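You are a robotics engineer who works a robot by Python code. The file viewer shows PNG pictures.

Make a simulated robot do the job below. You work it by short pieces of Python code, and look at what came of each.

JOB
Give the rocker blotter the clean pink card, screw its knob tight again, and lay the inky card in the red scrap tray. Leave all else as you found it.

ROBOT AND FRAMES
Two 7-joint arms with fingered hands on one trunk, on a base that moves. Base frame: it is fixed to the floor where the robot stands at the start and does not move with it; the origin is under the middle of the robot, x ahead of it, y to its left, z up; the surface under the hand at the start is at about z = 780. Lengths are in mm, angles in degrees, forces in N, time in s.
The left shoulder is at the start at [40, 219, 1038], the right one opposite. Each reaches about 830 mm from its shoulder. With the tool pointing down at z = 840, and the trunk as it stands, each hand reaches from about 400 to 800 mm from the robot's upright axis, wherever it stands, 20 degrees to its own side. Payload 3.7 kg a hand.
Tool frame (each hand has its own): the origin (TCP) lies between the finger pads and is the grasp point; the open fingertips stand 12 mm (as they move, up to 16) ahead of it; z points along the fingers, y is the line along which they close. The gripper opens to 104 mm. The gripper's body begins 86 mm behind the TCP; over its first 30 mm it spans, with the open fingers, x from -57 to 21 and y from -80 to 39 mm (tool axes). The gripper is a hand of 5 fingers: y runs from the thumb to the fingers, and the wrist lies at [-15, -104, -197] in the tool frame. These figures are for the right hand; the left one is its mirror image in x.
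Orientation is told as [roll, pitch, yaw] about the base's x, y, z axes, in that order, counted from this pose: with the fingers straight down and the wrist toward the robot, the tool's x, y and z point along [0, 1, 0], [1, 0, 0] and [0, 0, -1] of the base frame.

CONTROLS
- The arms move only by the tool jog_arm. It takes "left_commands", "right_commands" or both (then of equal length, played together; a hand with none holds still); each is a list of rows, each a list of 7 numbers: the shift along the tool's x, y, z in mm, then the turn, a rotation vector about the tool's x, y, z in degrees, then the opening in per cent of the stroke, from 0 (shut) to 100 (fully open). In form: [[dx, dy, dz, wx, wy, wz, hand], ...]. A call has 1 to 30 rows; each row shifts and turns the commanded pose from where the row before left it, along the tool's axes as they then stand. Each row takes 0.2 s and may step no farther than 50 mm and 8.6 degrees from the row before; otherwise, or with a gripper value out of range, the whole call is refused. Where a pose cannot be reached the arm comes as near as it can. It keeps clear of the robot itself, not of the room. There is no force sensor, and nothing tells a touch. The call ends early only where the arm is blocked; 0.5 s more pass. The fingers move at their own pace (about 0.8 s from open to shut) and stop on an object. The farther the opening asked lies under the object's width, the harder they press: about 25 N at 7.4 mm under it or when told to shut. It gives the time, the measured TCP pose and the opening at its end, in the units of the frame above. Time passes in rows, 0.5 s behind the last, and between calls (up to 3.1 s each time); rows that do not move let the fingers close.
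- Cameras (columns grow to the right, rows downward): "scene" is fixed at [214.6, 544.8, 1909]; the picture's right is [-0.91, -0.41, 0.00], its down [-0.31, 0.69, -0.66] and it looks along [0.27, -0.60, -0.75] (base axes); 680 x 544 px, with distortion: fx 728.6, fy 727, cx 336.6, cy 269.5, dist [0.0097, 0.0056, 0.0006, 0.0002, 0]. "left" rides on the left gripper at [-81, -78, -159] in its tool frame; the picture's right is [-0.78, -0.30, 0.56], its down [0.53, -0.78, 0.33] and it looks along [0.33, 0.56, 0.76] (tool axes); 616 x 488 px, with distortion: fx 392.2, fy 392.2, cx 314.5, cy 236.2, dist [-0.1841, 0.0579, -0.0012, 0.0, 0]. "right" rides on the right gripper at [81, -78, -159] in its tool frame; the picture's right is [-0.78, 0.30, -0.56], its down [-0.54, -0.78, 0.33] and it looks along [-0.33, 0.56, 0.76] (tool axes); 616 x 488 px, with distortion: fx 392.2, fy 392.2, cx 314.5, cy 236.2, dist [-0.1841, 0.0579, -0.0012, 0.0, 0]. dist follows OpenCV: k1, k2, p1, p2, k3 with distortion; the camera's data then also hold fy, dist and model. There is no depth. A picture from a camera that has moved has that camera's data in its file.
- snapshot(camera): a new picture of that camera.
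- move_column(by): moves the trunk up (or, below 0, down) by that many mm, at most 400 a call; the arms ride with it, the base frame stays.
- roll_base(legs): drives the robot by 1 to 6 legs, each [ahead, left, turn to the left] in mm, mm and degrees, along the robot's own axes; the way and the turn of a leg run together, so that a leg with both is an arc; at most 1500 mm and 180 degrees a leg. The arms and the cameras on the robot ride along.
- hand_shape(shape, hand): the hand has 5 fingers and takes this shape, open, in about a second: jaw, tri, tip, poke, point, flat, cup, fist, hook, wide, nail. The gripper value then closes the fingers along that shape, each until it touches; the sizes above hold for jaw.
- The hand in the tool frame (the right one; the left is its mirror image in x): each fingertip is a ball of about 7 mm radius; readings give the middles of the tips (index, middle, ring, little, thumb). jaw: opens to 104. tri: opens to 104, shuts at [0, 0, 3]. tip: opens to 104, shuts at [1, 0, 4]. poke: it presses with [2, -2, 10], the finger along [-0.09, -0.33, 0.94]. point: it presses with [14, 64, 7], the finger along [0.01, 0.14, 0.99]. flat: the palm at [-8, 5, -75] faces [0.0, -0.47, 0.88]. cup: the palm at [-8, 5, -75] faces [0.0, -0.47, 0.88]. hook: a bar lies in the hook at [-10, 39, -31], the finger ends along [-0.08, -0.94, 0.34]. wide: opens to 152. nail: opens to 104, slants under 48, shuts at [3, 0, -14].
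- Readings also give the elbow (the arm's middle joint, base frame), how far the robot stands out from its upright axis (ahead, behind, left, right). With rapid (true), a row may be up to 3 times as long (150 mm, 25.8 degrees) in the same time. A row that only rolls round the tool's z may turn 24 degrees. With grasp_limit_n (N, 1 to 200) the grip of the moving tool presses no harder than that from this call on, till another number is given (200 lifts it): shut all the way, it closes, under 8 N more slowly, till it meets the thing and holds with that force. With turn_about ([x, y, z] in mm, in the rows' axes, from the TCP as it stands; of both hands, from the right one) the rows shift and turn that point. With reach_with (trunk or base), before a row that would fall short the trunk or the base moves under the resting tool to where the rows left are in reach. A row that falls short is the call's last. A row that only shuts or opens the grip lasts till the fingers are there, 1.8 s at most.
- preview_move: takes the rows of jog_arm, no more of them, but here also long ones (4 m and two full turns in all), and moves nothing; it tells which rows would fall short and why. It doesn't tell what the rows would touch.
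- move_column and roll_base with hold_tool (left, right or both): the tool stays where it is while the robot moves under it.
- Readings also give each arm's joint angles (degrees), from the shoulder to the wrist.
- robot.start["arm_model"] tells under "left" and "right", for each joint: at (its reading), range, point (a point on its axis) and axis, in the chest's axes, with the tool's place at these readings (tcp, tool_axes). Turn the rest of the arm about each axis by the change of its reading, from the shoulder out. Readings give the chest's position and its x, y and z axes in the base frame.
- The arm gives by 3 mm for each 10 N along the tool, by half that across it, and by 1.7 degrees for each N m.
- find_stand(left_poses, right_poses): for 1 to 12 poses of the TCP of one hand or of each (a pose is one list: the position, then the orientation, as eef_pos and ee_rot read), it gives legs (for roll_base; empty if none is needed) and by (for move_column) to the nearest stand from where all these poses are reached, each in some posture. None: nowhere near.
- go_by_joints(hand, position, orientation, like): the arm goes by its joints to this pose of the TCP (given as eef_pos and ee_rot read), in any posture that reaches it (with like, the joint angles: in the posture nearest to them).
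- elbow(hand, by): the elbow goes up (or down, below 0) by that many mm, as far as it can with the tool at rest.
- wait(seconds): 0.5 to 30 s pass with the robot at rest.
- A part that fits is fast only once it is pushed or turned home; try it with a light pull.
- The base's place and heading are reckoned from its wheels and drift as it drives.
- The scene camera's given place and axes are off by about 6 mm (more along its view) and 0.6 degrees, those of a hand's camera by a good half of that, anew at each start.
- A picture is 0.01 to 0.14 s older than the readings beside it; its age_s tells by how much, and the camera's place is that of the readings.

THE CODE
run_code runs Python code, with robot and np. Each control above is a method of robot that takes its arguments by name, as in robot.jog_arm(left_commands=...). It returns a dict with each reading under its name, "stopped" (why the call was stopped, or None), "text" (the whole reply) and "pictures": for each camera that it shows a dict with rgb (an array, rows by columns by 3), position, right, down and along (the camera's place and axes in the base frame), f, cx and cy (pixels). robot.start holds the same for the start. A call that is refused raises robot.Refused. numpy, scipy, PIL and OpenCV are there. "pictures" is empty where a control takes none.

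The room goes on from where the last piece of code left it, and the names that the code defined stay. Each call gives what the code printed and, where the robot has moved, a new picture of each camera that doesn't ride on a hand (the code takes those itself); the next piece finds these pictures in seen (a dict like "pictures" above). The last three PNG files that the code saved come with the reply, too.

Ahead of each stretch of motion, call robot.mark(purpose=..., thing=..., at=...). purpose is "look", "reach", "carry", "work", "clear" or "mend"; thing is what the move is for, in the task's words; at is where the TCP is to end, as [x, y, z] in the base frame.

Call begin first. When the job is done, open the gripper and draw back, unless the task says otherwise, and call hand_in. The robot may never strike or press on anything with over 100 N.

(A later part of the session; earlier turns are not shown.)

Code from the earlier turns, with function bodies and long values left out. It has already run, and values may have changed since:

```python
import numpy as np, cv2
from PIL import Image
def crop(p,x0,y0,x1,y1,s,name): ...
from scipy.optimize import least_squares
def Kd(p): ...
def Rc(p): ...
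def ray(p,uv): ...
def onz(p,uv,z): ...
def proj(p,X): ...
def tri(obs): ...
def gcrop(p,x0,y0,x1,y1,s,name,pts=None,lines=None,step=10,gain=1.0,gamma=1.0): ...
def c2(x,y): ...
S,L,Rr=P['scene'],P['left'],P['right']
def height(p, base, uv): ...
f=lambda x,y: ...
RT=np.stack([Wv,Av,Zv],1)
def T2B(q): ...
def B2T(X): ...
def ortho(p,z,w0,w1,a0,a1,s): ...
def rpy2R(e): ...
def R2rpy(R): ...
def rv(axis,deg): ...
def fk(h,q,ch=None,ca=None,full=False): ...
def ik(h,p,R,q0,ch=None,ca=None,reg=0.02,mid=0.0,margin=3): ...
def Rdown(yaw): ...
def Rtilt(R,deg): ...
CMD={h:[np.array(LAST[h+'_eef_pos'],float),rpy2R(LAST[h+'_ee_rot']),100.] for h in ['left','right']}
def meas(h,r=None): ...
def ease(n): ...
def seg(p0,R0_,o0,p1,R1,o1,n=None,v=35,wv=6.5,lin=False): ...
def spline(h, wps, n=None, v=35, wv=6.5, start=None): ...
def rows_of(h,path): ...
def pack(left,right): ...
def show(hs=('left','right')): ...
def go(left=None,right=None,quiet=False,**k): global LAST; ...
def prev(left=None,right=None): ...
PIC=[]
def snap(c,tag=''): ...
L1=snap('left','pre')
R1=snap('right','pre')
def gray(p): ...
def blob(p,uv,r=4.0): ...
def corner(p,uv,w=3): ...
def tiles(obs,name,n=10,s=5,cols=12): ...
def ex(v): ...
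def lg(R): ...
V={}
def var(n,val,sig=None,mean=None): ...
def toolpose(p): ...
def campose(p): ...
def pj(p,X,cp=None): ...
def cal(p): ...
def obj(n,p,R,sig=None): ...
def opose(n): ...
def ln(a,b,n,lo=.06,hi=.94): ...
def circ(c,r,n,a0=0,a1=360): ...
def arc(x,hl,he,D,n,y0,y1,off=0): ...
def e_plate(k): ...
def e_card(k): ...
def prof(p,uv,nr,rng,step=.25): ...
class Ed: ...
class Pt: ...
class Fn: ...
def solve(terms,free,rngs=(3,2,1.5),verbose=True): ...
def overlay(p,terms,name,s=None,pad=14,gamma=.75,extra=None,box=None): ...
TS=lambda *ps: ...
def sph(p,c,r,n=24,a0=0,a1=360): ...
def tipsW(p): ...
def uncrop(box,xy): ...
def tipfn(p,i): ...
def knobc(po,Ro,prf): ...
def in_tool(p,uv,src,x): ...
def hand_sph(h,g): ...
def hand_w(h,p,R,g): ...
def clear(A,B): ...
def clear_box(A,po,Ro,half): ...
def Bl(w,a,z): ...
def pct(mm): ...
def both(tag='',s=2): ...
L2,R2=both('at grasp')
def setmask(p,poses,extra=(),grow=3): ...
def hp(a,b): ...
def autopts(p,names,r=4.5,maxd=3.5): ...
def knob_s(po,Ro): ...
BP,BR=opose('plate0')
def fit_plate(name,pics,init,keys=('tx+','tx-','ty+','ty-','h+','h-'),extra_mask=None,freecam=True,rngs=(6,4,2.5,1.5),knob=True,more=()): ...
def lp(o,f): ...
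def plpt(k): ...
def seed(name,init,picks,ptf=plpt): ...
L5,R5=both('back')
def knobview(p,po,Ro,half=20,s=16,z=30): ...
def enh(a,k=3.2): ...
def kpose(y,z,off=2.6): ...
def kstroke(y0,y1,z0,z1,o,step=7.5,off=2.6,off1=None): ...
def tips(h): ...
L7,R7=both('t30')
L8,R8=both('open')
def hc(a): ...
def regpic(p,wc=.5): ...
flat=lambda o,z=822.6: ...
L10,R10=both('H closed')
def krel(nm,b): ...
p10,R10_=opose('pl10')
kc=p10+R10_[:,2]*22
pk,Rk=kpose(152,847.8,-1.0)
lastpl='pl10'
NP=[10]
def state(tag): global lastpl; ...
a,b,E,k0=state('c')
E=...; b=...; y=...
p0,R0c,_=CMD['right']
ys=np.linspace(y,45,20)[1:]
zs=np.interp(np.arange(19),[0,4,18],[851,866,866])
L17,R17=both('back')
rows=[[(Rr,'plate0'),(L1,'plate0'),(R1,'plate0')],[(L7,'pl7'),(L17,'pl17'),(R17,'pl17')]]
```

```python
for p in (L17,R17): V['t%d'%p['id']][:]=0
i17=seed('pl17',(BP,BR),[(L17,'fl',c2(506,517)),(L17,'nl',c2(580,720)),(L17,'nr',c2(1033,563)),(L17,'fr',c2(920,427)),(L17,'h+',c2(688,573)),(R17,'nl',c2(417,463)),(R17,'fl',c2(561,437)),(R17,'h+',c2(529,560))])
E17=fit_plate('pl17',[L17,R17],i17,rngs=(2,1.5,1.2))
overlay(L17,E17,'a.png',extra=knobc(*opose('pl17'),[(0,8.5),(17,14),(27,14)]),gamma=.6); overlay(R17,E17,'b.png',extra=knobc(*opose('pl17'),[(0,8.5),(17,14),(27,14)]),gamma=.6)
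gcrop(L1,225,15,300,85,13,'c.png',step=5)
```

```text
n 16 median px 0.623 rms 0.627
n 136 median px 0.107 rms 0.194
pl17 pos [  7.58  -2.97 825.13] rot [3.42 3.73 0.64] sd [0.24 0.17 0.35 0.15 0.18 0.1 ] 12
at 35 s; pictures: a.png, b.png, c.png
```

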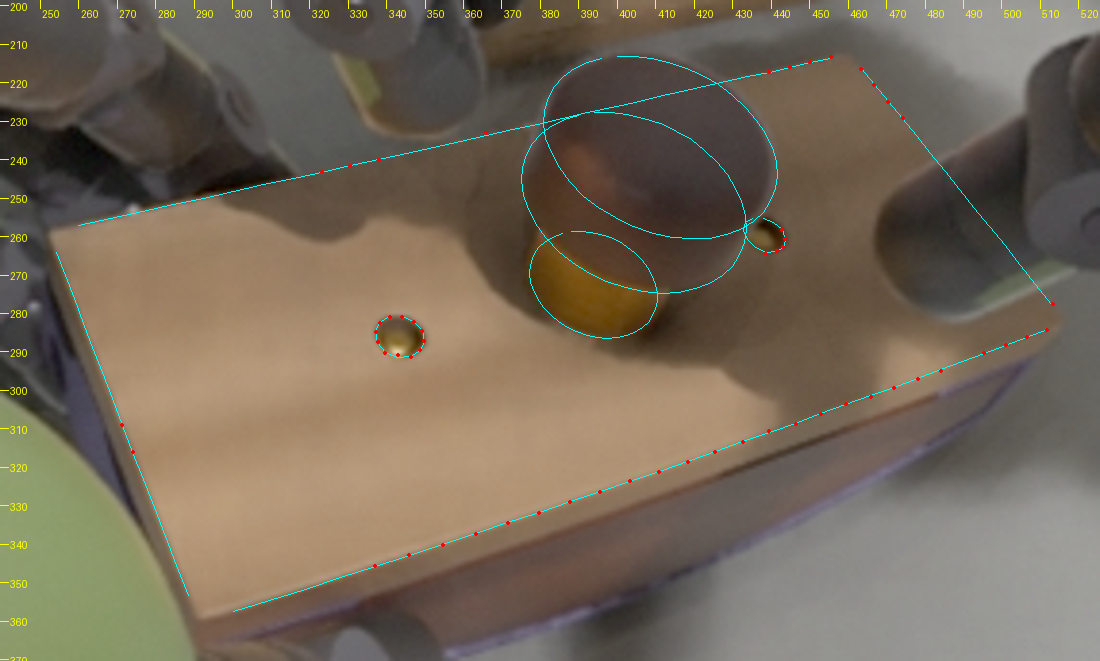

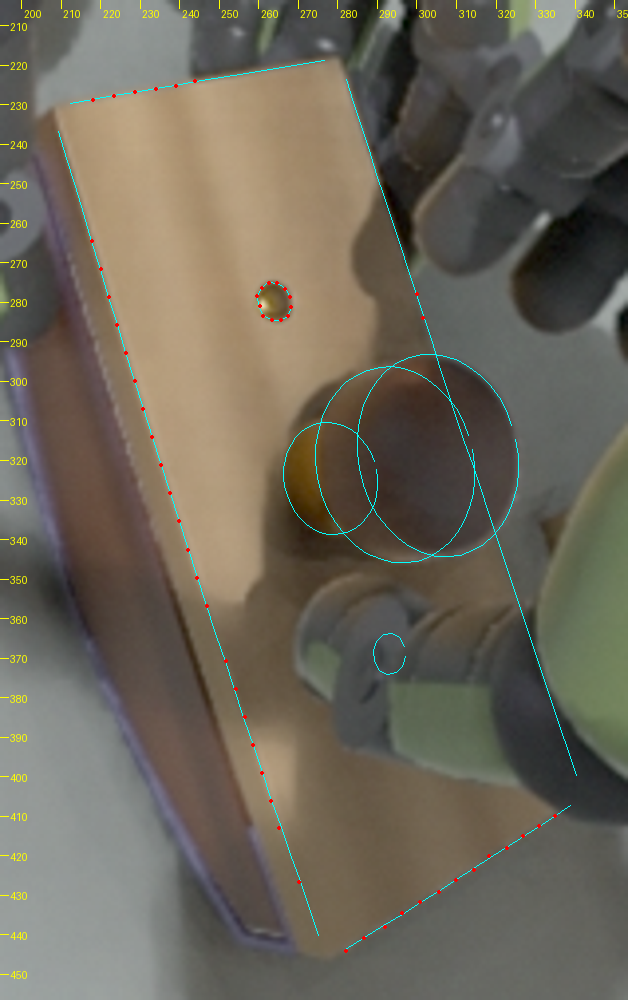

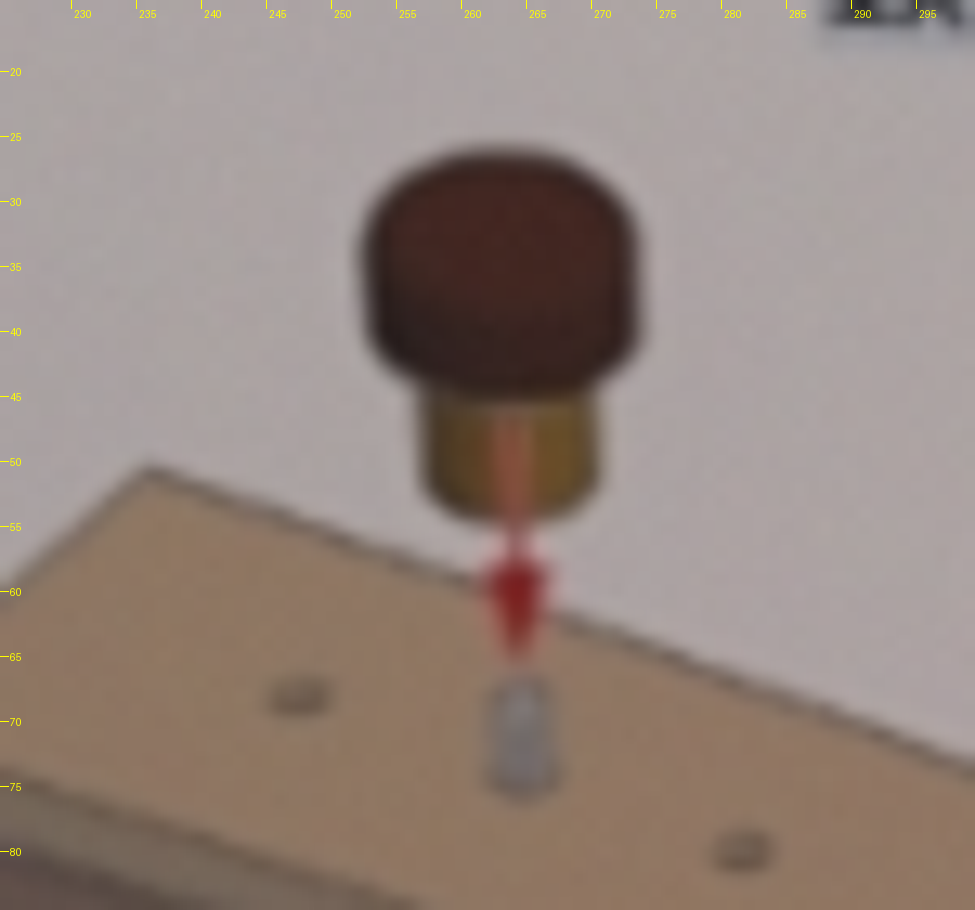

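```python
var('knob',[14,15,31,4.5,8.5,4.5],[1,3,3,2,1,2])  # R, z bottom of cap, z top, top corner radius, ferrule R, bottom corner radius
class KEd(Ed):
    # outline of the knob cap; posef gives the base of the ferrule and the axis
    def __init__(s,p,posef,part='cap',a0=0,a1=360,n=40,sig=.35,thr=.012):
        regpic(p); s.p,s.posef,s.part,s.a0,s.a1,s.N,s.sig,s.thr=p,posef,part,a0,a1,n,sig,thr; s.lo,s.hi=0,1; s.idx=None; s.o=None
    def pts(s,op=None):
        Rk,z1,z2,rc,rf,rb=V['knob']; b,ax=s.posef(); o,_=campose(s.p)
        c=b+ax*((z1+z2)/2 if s.part=='cap' else 0); d=c-o; d/=np.linalg.norm(d); up=ax-d*(d@ax); up/=np.linalg.norm(up); sd=np.cross(d,up)
        t=np.radians(np.linspace(s.a0,s.a1,s.N,endpoint=False)+.5*(s.a1-s.a0)/s.N)
        n0=np.cos(t)[:,None]*up+np.sin(t)[:,None]*sd; n=n0; top=(np.cos(t)>0)[:,None]
        for it in range(2):
            na=n@ax; pr=n-na[:,None]*ax; pr/=np.linalg.norm(pr,axis=1)[:,None]
            if s.part=='cap': r=np.where(top,rc,rb); X=b+ax*np.where(top,z2-rc,z1+rb)+(Rk-r)*pr+r*n
            else: X=b+rf*pr
            v=X-o; v/=np.linalg.norm(v,axis=1)[:,None]; n=n0-v*(v*n0).sum(1)[:,None]; n/=np.linalg.norm(n,axis=1)[:,None]
        return X,np.cross(v,n)
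    def res(s,cache):
        if len(s.idx)==0: return np.zeros(0)
        return ((pj(s.p,s.pts()[0][s.idx])-s.m)*s.n).sum(1)/s.sig
def onplate(o,rise=None):
    def f():
        p_,R_=opose(o); return p_+R_@(np.zeros(3) if rise is None else V[rise]),R_[:,2]
    return f
def remask(pics):
    for p in pics: setmask(p,hp(*pics),(),1)
remask([L2,R2]); remask([L1,R1])
EK=[KEd(p,onplate('plate0'),thr=.008) for p in (Rr,L1,R1,L2,R2)]+[KEd(p,onplate('plate0'),'fer',125,235,10) for p in (Rr,L1,L2)]
sd=solve(EK,['knob'],(2.5,1.5,1.2)); print(V['knob'],sd)
overlay(L2,EK,'a.png',gamma=.5)
def rise(o,pics):
    remask(pics); var('rise',[0,0,0],[.4,.4,10]); E=[KEd(p,onplate(o,'rise'),thr=.008) for p in pics]
    sd=solve(E,['rise'],(3,1.5,1.2),verbose=False); print(o,'rise',V['rise'],sd['rise'],[len(e.idx) for e in E]); return E
rise('plate0',[L2,R2]); rise('pl5',[L5,R5]); rise('pl8',[L8,R8]); E=rise('pl17',[L17,R17]); overlay(L17,E,'b.png',gamma=.5)
```

```text
n 214 median px 0.289 rms 0.435
[13.92 17.2  32.64  8.48  8.59  0.49] {'knob': array([0.06, 0.77, 0.55, 0.87, 0.06, 1.11])}
plate0 rise [-0.11  0.25  0.29] [0.07 0.06 0.11] [39, 39]
pl5 rise [-0.02  0.28  0.15] [0.08 0.06 0.11] [37, 35]
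pl8 rise [ 0.08 -0.13 -0.4 ] [0.06 0.06 0.1 ] [38, 28]
pl17 rise [ 0.04  0.12 -0.2 ] [0.08 0.07 0.11] [38, 30]
at 35 s; pictures: a.png, b.png
```

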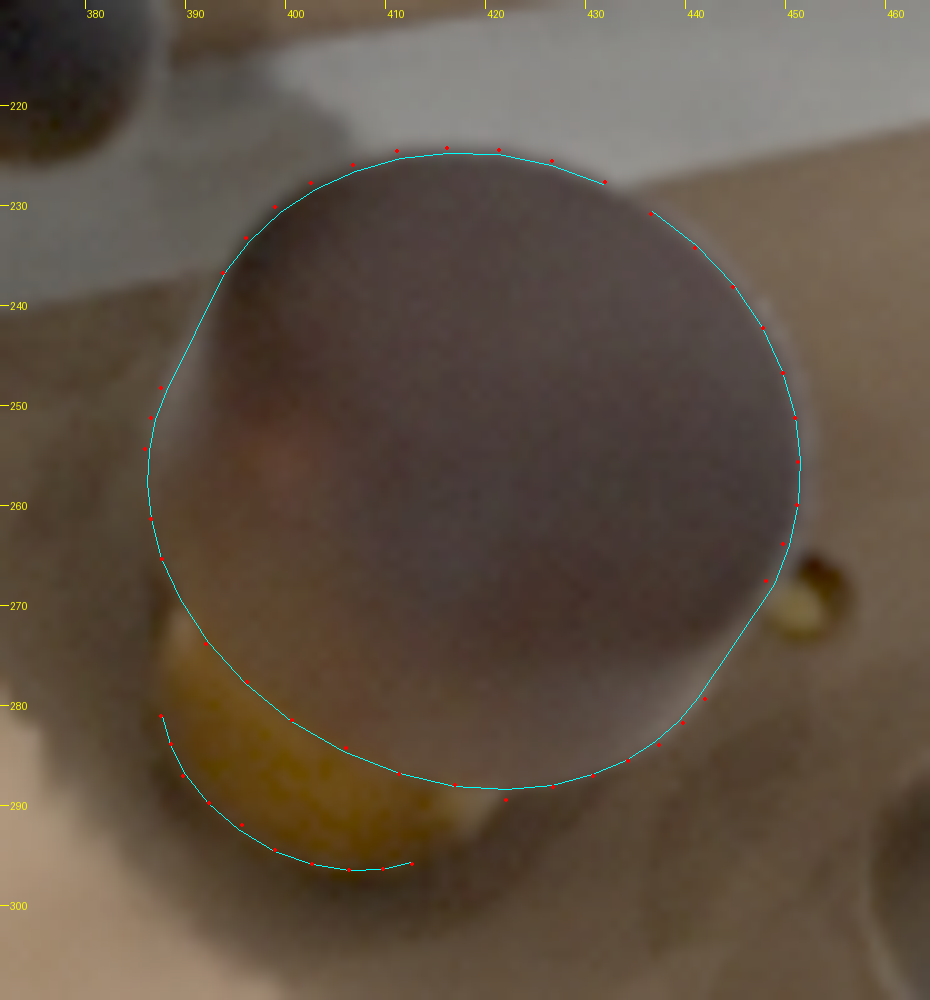

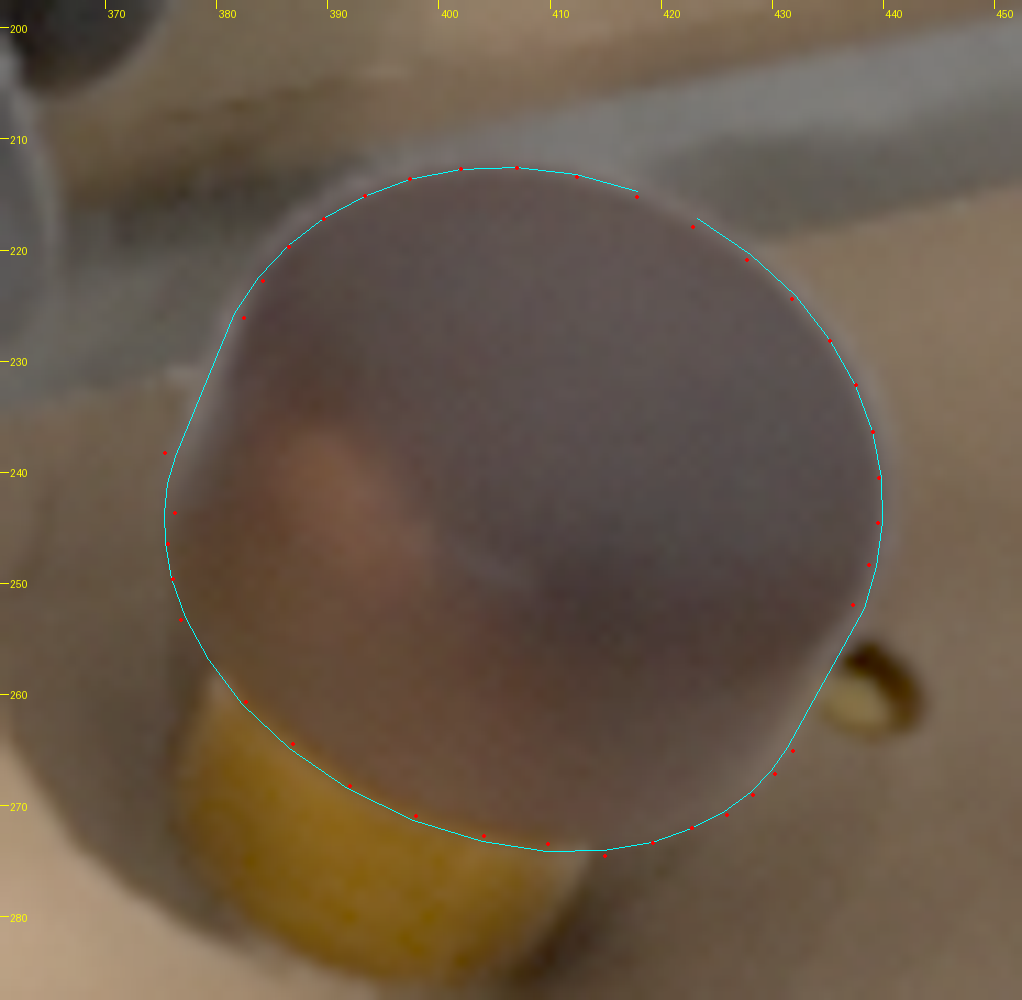

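```python
Rs=[p for p in PIC if p['cam']=='right' and p.get('tag') in ('c','y160','y168','y178','y188','y198')]
Ls=[p for p in PIC if p['cam']=='left' and p.get('tag') in ('c','y160','y168','y178','y188','y198')]
i16=seed('pl16',opose('pl15'),[(Rs[5],'nr',(221,214)),(Rs[5],'h-',(237,293.5)),(Rs[5],'h+',(308,364)),(Rs[5],'fr',(152,272))])
print(B2T(i16[0]),lg(RT.T@i16[1]))
def kv(p,o,g=.5):
    a=knobview(p,*opose(o),half=16,s=10,z=30.5).astype(np.float32); a=cv2.GaussianBlur(a,(0,0),6)
    c=a[90:230,90:230].mean(2); m=np.percentile(c,30); l=np.log(a.mean(2)/m+1e-3)
    return cv2.applyColorMap(np.clip(128+l*330,0,255).astype(np.uint8),cv2.COLORMAP_TURBO)[...,::-1]
items=[(L2,'plate0'),(R2,'plate0'),(L5,'pl5'),(R5,'pl5'),(R10,'pl10'),(Rs[0],'pl11'),(Rs[2],'pl13'),(Rs[3],'pl14'),(Rs[4],'pl15'),(Rs[5],'pl16'),(L17,'pl17'),(R17,'pl17')]
Image.fromarray(np.vstack([np.hstack([kv(*it) for it in items[i:i+4]]) for i in (0,4,8)])).save('a.png')
Image.fromarray(np.vstack([np.hstack([enh(knobview(p,*opose(o),half=16,s=10,z=30.5),3.5) for p,o in items[i:i+4]]) for i in (0,4,8)])).save('b.png')
```

```text
n 8 median px 0.17 rms 0.669
[ 14.66  -0.73 825.84] [ 0.02 -6.07  1.  ]
at 35 s; pictures: a.png, b.png
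```

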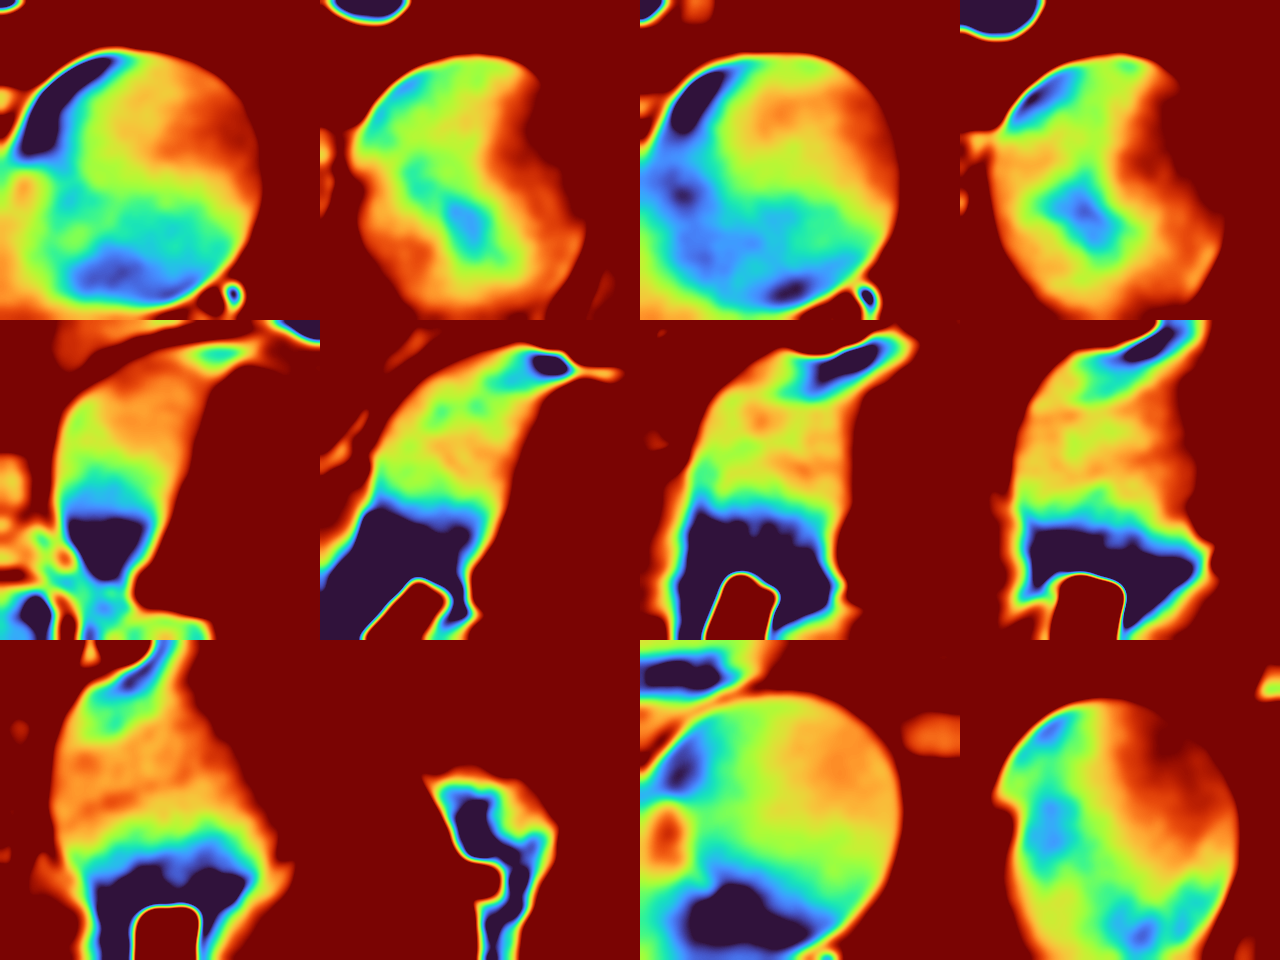

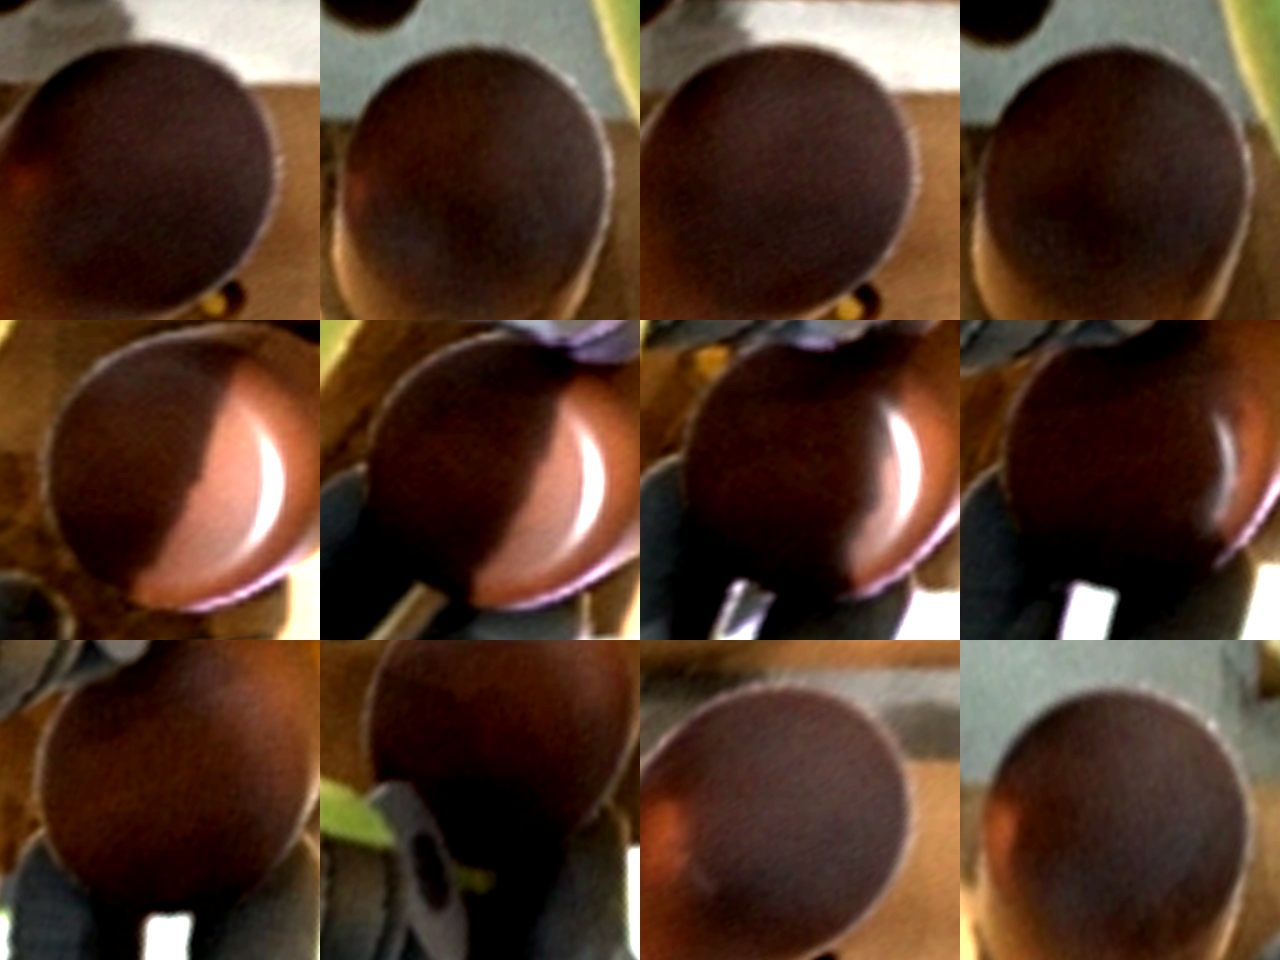

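```python
robot.mark(purpose='mend',thing='reseat the blotter in the left hand',at=[float(x) for x in CMD['left'][0]])
pl,Rl,_=CMD['left']
r=go([(pl,Rl,50),(pl,Rl,60),(pl,Rl,60)],None)
L18,R18=both('reseat2')
def guess(p,init,keys,o):
    pass
E18=fit_plate('pl18',[L18,R18],(opose('pl17')[0]*[1,1,0]+[0,0,822.6]+RT@[-1.5,1.5,0],RT@ex([0,0,0.3])),rngs=(8,6,4,2,1.2))
overlay(L18,E18,'a.png',extra=knobc(*opose('pl18'),[(0,8.5),(17,14),(27,14)]),gamma=.6)
```

```text
left T [  3.94  38.83 812.1 ] err [-0.67  0.51  0.42] rot err [ 0.01  0.1  -0.11] open 63.4 q [73.3, -9.6, -86.4, 72.6, 50.1, -40.9, 84.4]
n 148 median px 0.079 rms 0.215
pl18 pos [  4.62   0.64 822.63] rot [-0.25 -0.42 -1.38] sd [0.2  0.17 0.32 0.16 0.18 0.08] 12
at 37 s; pictures: scene, l.png, r.png, a.png
```

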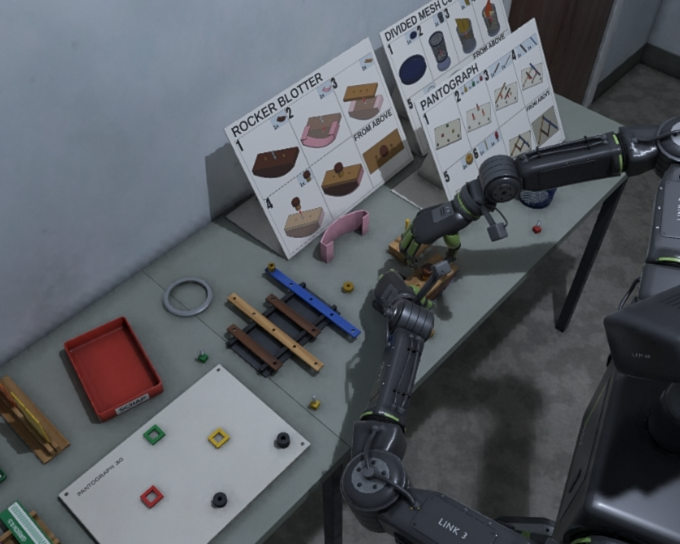

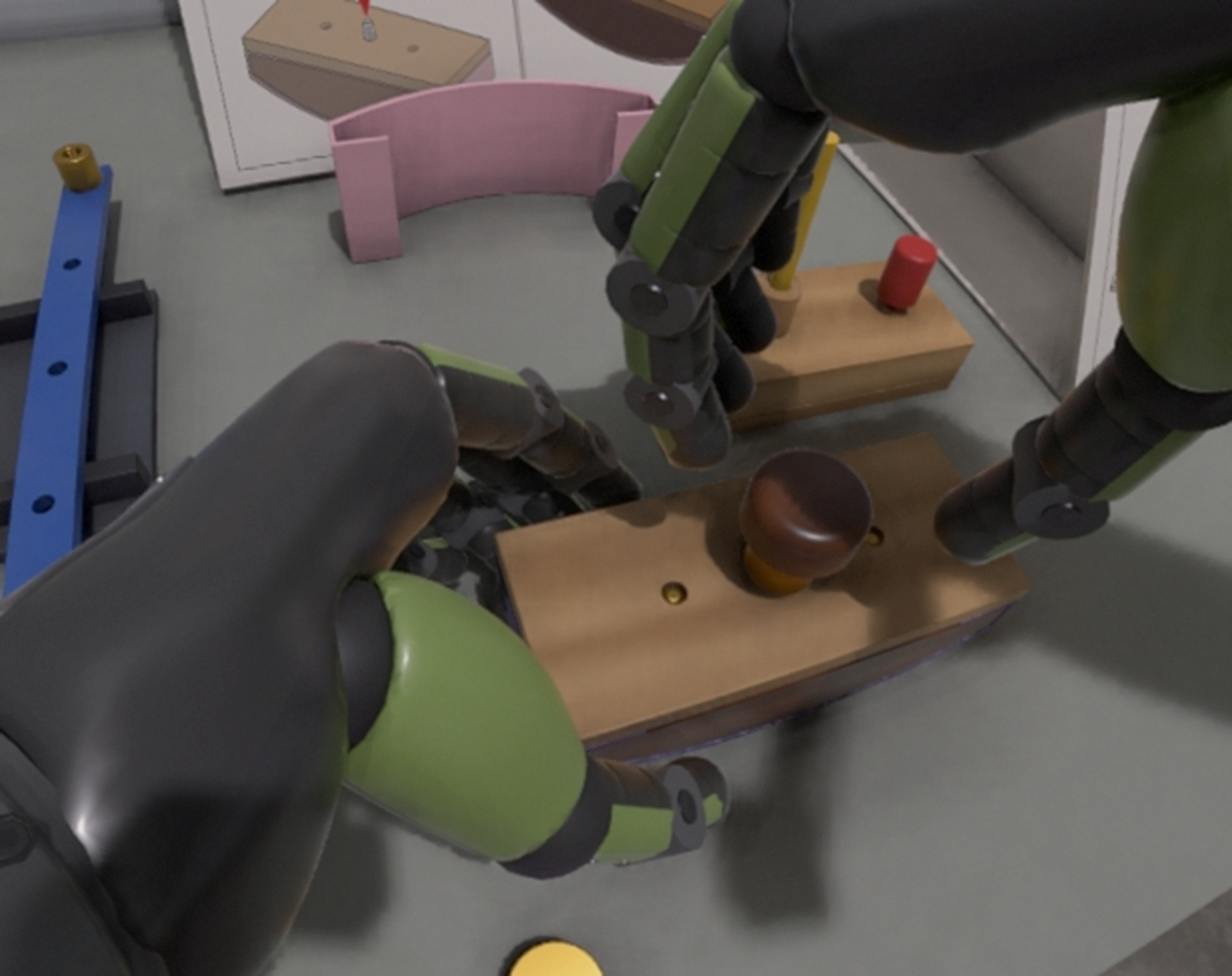

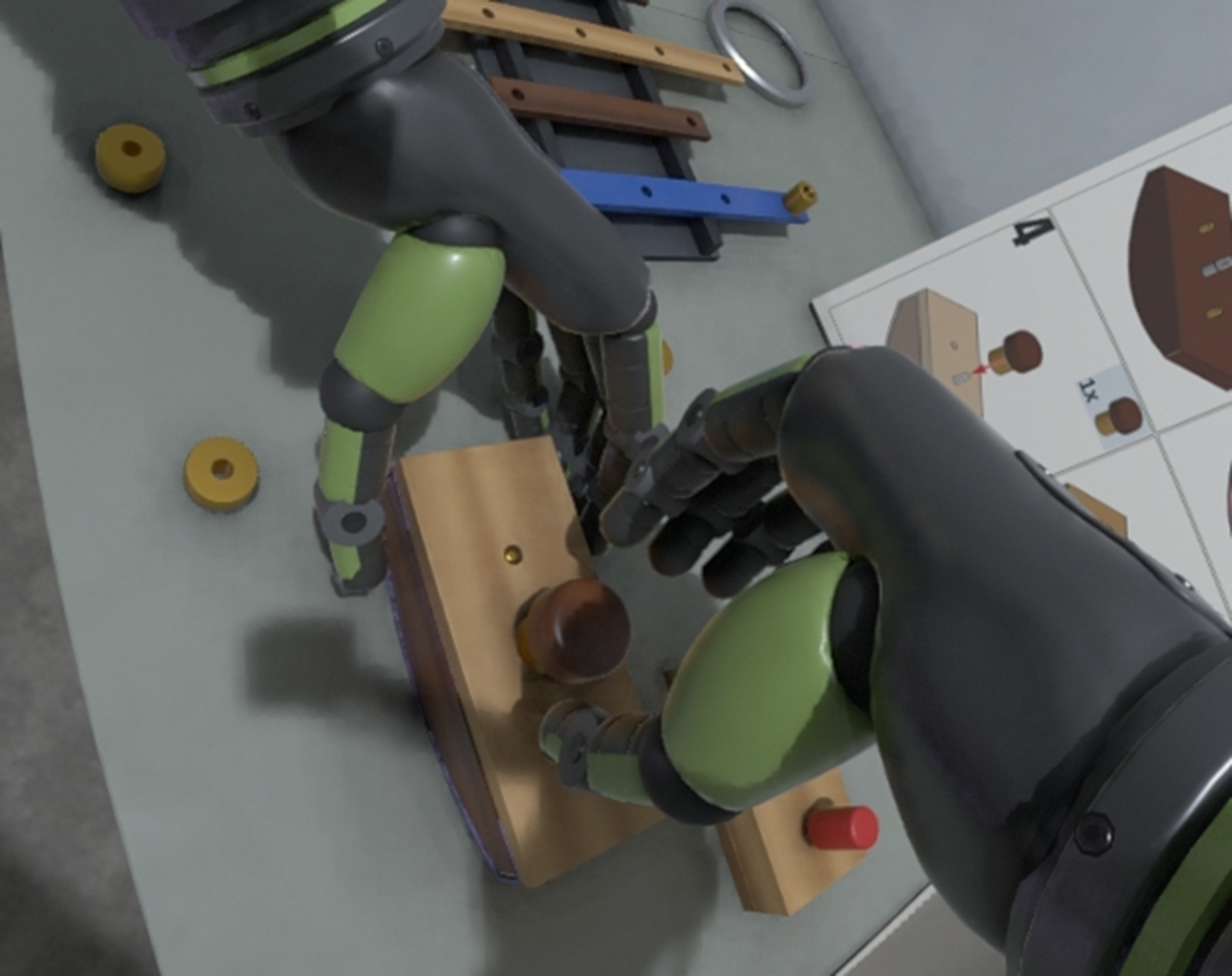

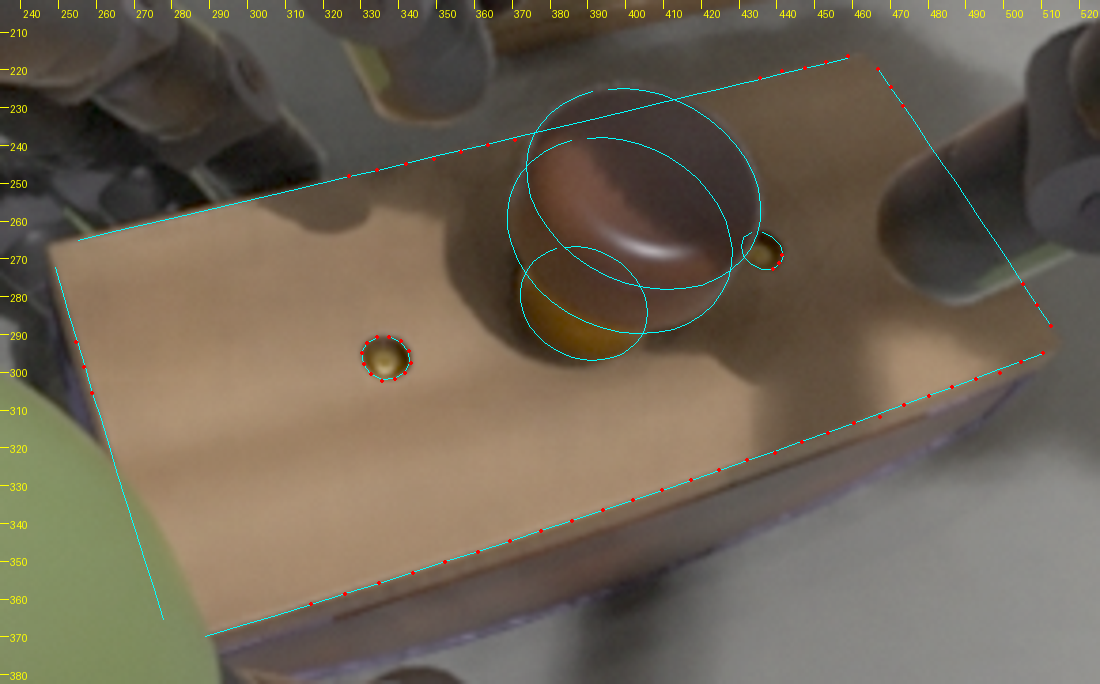

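```python
p18,R18_=opose('pl18'); by=lg(RT.T@R18_)[2]
bl=toolpose(L18)[0]-CMD['left'][0]; br=toolpose(R18)[0]-CMD['right'][0]; print(bl@RT,br@RT)
RH=Rtilt(Rdown(by),-42); pH=np.array([p18[0],p18[1],811.5])+R18_[:,1]*38-R18_[:,0]*1.3-bl
KC=np.array([p18[0],p18[1],0])-br*[1,1,0]
robot.mark(purpose='reach',thing='rocker blotter body and knob',at=[float(x) for x in pH])
pk,Rk=kpose(38,848.0,2.0)
r=go([(pH,RH,56),(pH,RH,34),(pH,RH,34)],seg(*CMD['right'],pk,Rk,40,n=3),quiet=True)
lastpl='pl18'; NP[0]=18
a,b,E,k0=state('H')
```

```text
[-0.63 -0.21  0.34] [ 0.05 -0.07  0.34]
n 111 median px 0.108 rms 0.277
pl19 pos [  4.83   0.11 822.79] rot [ 0.49 -0.11 -1.34] sd [0.21 0.17 0.35 0.17 0.26 0.1 ] 8
knob in right tool [-2.95 -0.47  4.47] R tcp-cmd [-0.02  0.25  1.24]
  R tips [[6.9, 28.0, 3.7], [-10.9, 27.8, 3.5], [0.0, -29.5, 2.8]] L tips [[-7.5, 33.9, 4.7], [10.6, 33.7, 4.2], [27.8, 32.3, 1.1], [-1.1, -28.8, 3.2]]
left T [  4.01  38.32 812.2 ] err [-0.86 -0.55  1.21] rot err [-0.1   0.1  -0.32] open 47.3 q [72.8, -9.7, -86.1, 73.6, 46.8, -42.6, 88.0]
right T [  4.14   3.06 848.4 ] err [0.8  0.77 0.4 ] rot err [-0.14  0.02  0.4 ] open 42.0 q [-14.0, 114.9, 0.1, 118.6, 94.7, -29.9, 16.0]
at 38 s; pictures: scene
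```

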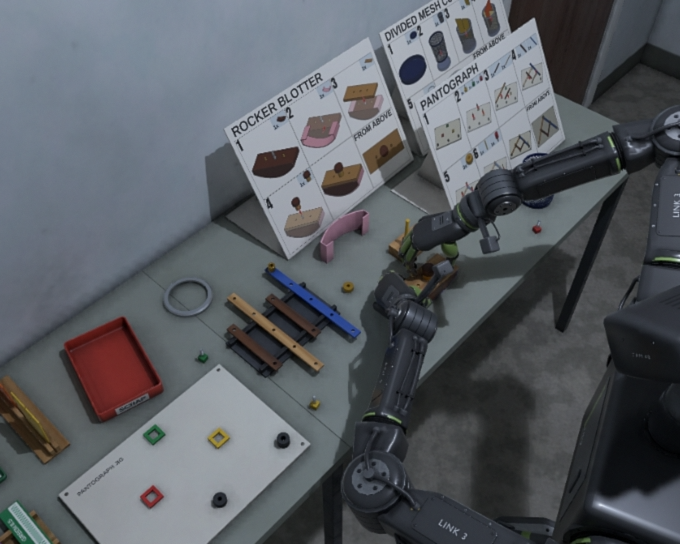

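```python
def setKC(o,b,z=22):
    global KC
    p_,R_=opose(o); kc=p_+R_[:,2]*z; KC=(kc-(toolpose(b)[0]-b['cmd']['right'][0]))*[1,1,0]; print('KC',B2T(KC))
setKC('pl19',b)
robot.mark(purpose='work',thing='unscrew the knob',at=[float(x) for x in kpose(205,848,2)[0]])
y=38; pk,Rk=kpose(y,847.0,2.0)
r=go(None,[(pk,Rk,28),(pk,Rk,10),(pk,Rk,10)],quiet=True,grasp_limit_n=12); print(tips('right').tolist(),r['right_opening'])
for i in range(2):
    r=go(None,kstroke(y,y+12,847,847,10,off=2,step=6),quiet=True); y+=12
    a,b,E,k=state('y%d'%y)
    if np.hypot(*(k-k0)[:2])>4.5 or abs(tips('right')[4][0]-k[0])>7.5: break
```

```text
KC [ 4.8  -0.33  0.  ]
[[6.2, 16.1, 4.0], [-11.2, 17.6, 4.1], [-27.6, 11.0, -0.1], [-42.8, 12.6, -12.9], [-0.1, -18.1, 3.2]] 19.2
n 123 median px 0.1 rms 0.266
pl20 pos [  5.    -0.06 822.71] rot [ 0.54 -0.58 -0.1 ] sd [0.21 0.19 0.33 0.18 0.2  0.1 ] 11
knob in right tool [-1.56 -0.07  2.97] R tcp-cmd [ 0.35 -0.16  0.67]
  R tips [[5.8, 17.4, 4.2], [-11.6, 16.1, 4.3], [2.9, -16.7, 2.9]] L tips [[-6.1, 33.1, 4.5], [10.5, 32.5, 3.3], [27.6, 30.3, 0.1], [-0.7, -30.3, 3.2]]
left T [  4.07  38.45 812.3 ] err [-0.8  -0.42  1.31] rot err [ 0.    0.1  -0.02] open 44.6 q [72.8, -9.6, -86.1, 73.7, 46.6, -42.6, 88.3]
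right T [  3.13   1.36 847.8 ] err [-0.14  0.4   0.8 ] rot err [-0.08  0.06  0.2 ] open 18.6 q [-16.9, 107.9, 6.5, 113.9, 107.3, -36.7, -9.4]
n 132 median px 0.112 rms 0.239
pl21 pos [  6.24  -0.61 823.14] rot [0.41 0.15 0.85] sd [0.22 0.21 0.32 0.16 0.17 0.09] 12
knob in right tool [-4.55 -0.24  3.03] R tcp-cmd [-0.65  0.95  1.18]
  R tips [[6.2, 15.1, 4.2], [-11.5, 16.6, 4.2], [2.8, -16.3, 3.7]] L tips [[-6.1, 33.1, 4.5], [10.5, 32.5, 3.3], [27.6, 30.3, 0.1], [-2.4, -30.3, 3.7]]
left T [  4.36  38.23 812.3 ] err [-0.52 -0.65  1.31] rot err [ 0.    0.2  -0.02] open 44.7 q [72.8, -9.7, -86.1, 73.5, 46.6, -42.6, 88.3]
right T [  2.31   1.3  847.  ] err [-0.73  0.69  0.  ] rot err [-0.04  0.14  0.2 ] open 17.9 q [-24.4, 105.3, 15.8, 108.9, 118.5, -43.2, -30.4]
at 41 s; pictures: scene
```

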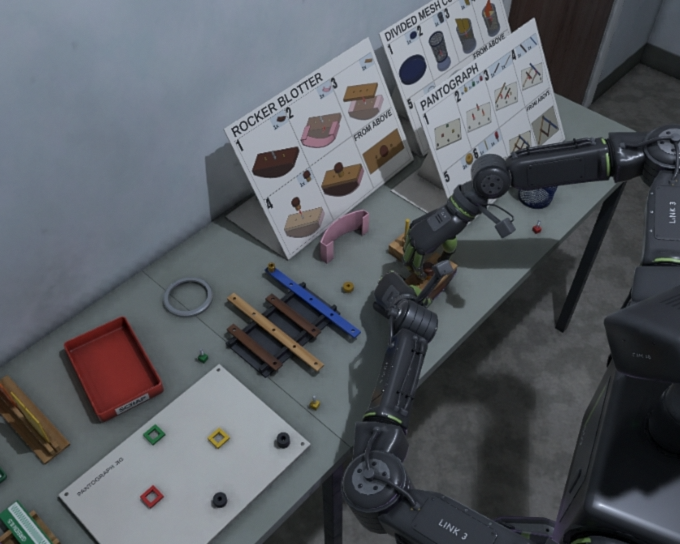

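```python
def scene_depth(o,v):
    # static scene: table, or the leaning sheet behind w=262
    t=(782-o[2])/v[2]; X=o+v*t; q=B2T(X)
    if q[0]>262 and q[1]<130:
        n=RT@np.array([-np.cos(np.radians(22)),0,np.sin(np.radians(22))]); t=((T2B([262,0,782])-o)@n)/(v@n); X=o+v*t
    return X
def dpose(p0,p1,boxes,plot=None):
    g0=cv2.cvtColor(p0['rgb'],cv2.COLOR_RGB2GRAY); g1=cv2.cvtColor(p1['rgb'],cv2.COLOR_RGB2GRAY)
    m=np.zeros_like(g0)
    for x0,y0,x1,y1 in boxes: m[y0:y1,x0:x1]=255
    q0=cv2.goodFeaturesToTrack(cv2.GaussianBlur(g0,(0,0),1),120,.02,6,mask=m); q1,ok,err=cv2.calcOpticalFlowPyrLK(g0,g1,q0,None,winSize=(11,11),maxLevel=1)
    q0=q0[ok[:,0]==1,0]; q1=q1[ok[:,0]==1,0]; c0=cal(p0); X=np.array([scene_depth(*ray(c0,u)) for u in q0])
    tp,tR=toolpose(p0); o,R=campose(p0)
    def f(x): E_=ex(RT@x[3:]); return (pj(p0,X,(tp+RT@x[:3]+E_@(o-tp),E_@R))-q1).ravel()
    s=least_squares(lambda x:np.r_[f(x)/.08,x[:3]/3,x[3:]/1],np.zeros(6),loss='cauchy'); 
    if plot: gcrop(p0,0,0,616,488,2,plot,pts=q0,step=50)
    return s.x,np.median(np.abs(f(s.x))),np.sqrt(np.diag(np.linalg.inv(s.jac.T@s.jac)))
BX=[(4,4,255,150),(4,150,75,245),(245,474,310,486)]
def wrench(p0,p1,a0,plot=None):
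    x,e,sd=dpose(p0,p1,BX,plot); F_=x[:3]/.18; M=x[3:]/1.7; tz=M[2]-(a0/1000)*F_[0]
    print(p1['tag'],'d',x,'res %.2f'%e,'F',F_.round(1),'knob torque %.2f'%tz); return sd
for p in Ls: sd=wrench(L10,p,37,'a.png')
print(sd)
Lb=[p for p in PIC if p['cam']=='left'][-3:]
for p in Lb[1:]: wrench(Lb[0],p,38)
```

```text
c d [ 0.38  0.34 -0.08 -0.    0.06  0.08] res 0.41 F [ 2.1  1.9 -0.4] knob torque -0.03
y160 d [ 0.19  0.23 -0.15  0.08 -0.23 -0.49] res 0.18 F [ 1.1  1.3 -0.8] knob torque -0.33
y168 d [-0.49  0.42 -0.22  0.03 -0.27 -0.38] res 0.27 F [-2.7  2.3 -1.2] knob torque -0.12
y178 d [-0.5   0.47  0.13 -0.12 -0.21 -0.35] res 0.35 F [-2.8  2.6  0.7] knob torque -0.10
y188 d [-0.65  0.56  0.2  -0.   -0.02 -0.4 ] res 0.16 F [-3.6  3.1  1.1] knob torque -0.10
y198 d [1.45 1.43 0.9  0.35 0.2  0.4 ] res 0.70 F [8.1 8.  5. ] knob torque -0.06
[0.04 0.03 0.12 0.02 0.02 0.01]
y50 d [ 0.07  0.12  0.79 -0.12  0.11  0.09] res 0.22 F [0.4 0.7 4.4] knob torque 0.04
y62 d [ 0.75 -0.16 -0.17 -0.05 -0.05  0.2 ] res 0.36 F [ 4.2 -0.9 -1. ] knob torque -0.04
at 41 s; pictures: a.png
```

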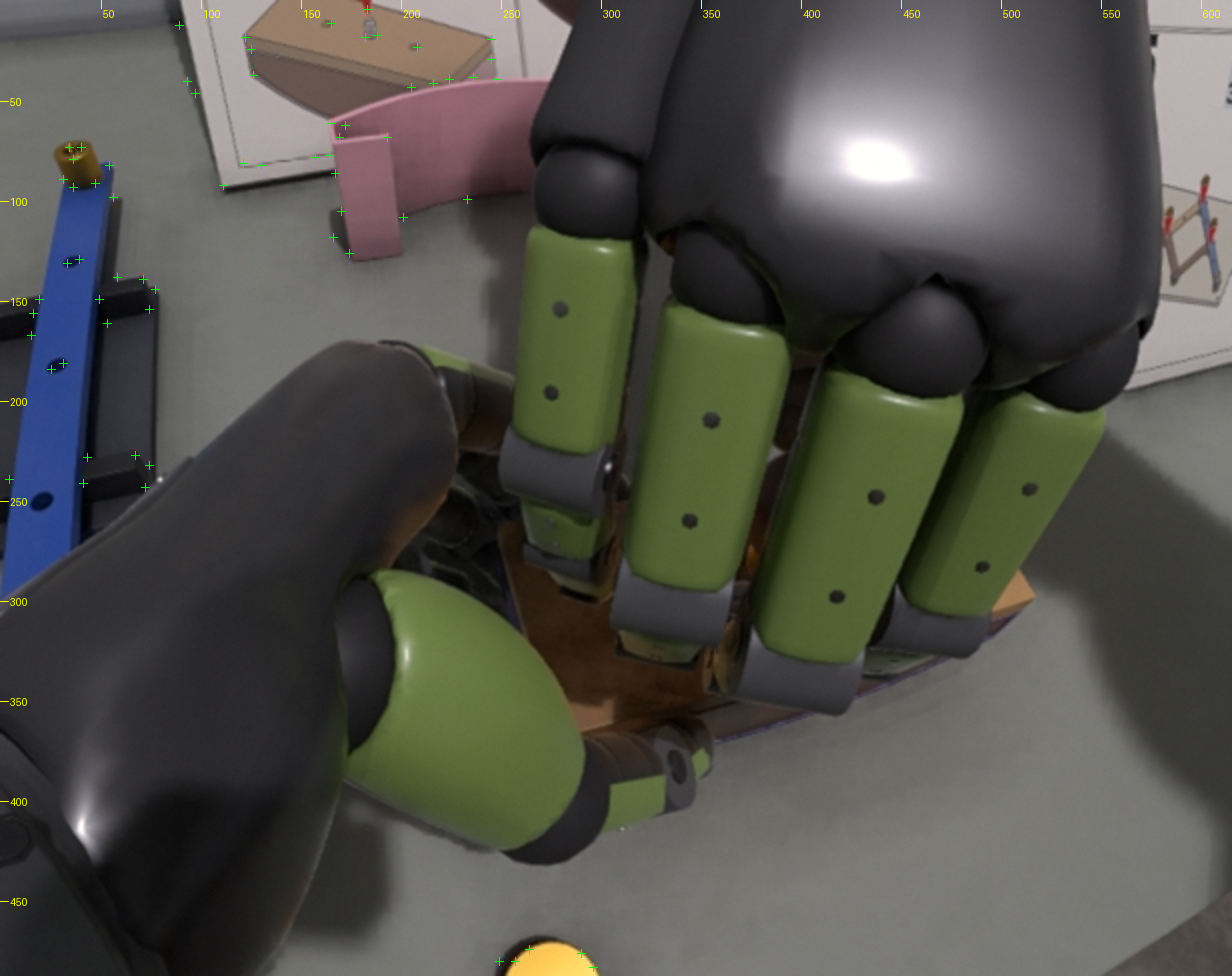

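```python
def sh(p,box,name,s=None,lo=5,hi=110,extra=None):
    x0,y0,x1,y1=box; s=s or min(1100/(x1-x0),1000/(y1-y0))
    q=dict(p); q['rgb']=(255*np.clip((p['rgb'].astype(float)-lo)/(hi-lo),0,1)**.7).astype(np.uint8)
    overlay(q,[],name,extra=extra or [np.array([campose(p)[0]+campose(p)[1][:,2]*100]*2)],box=box,gamma=1)
sh(Lb[1],(320,150,540,320),'a.png'); sh(Lb[2],(320,150,540,320),'b.png'); sh(b,(250,230,380,380),'c.png')
```

```text
at 41 s; pictures: a.png, b.png, c.png
```

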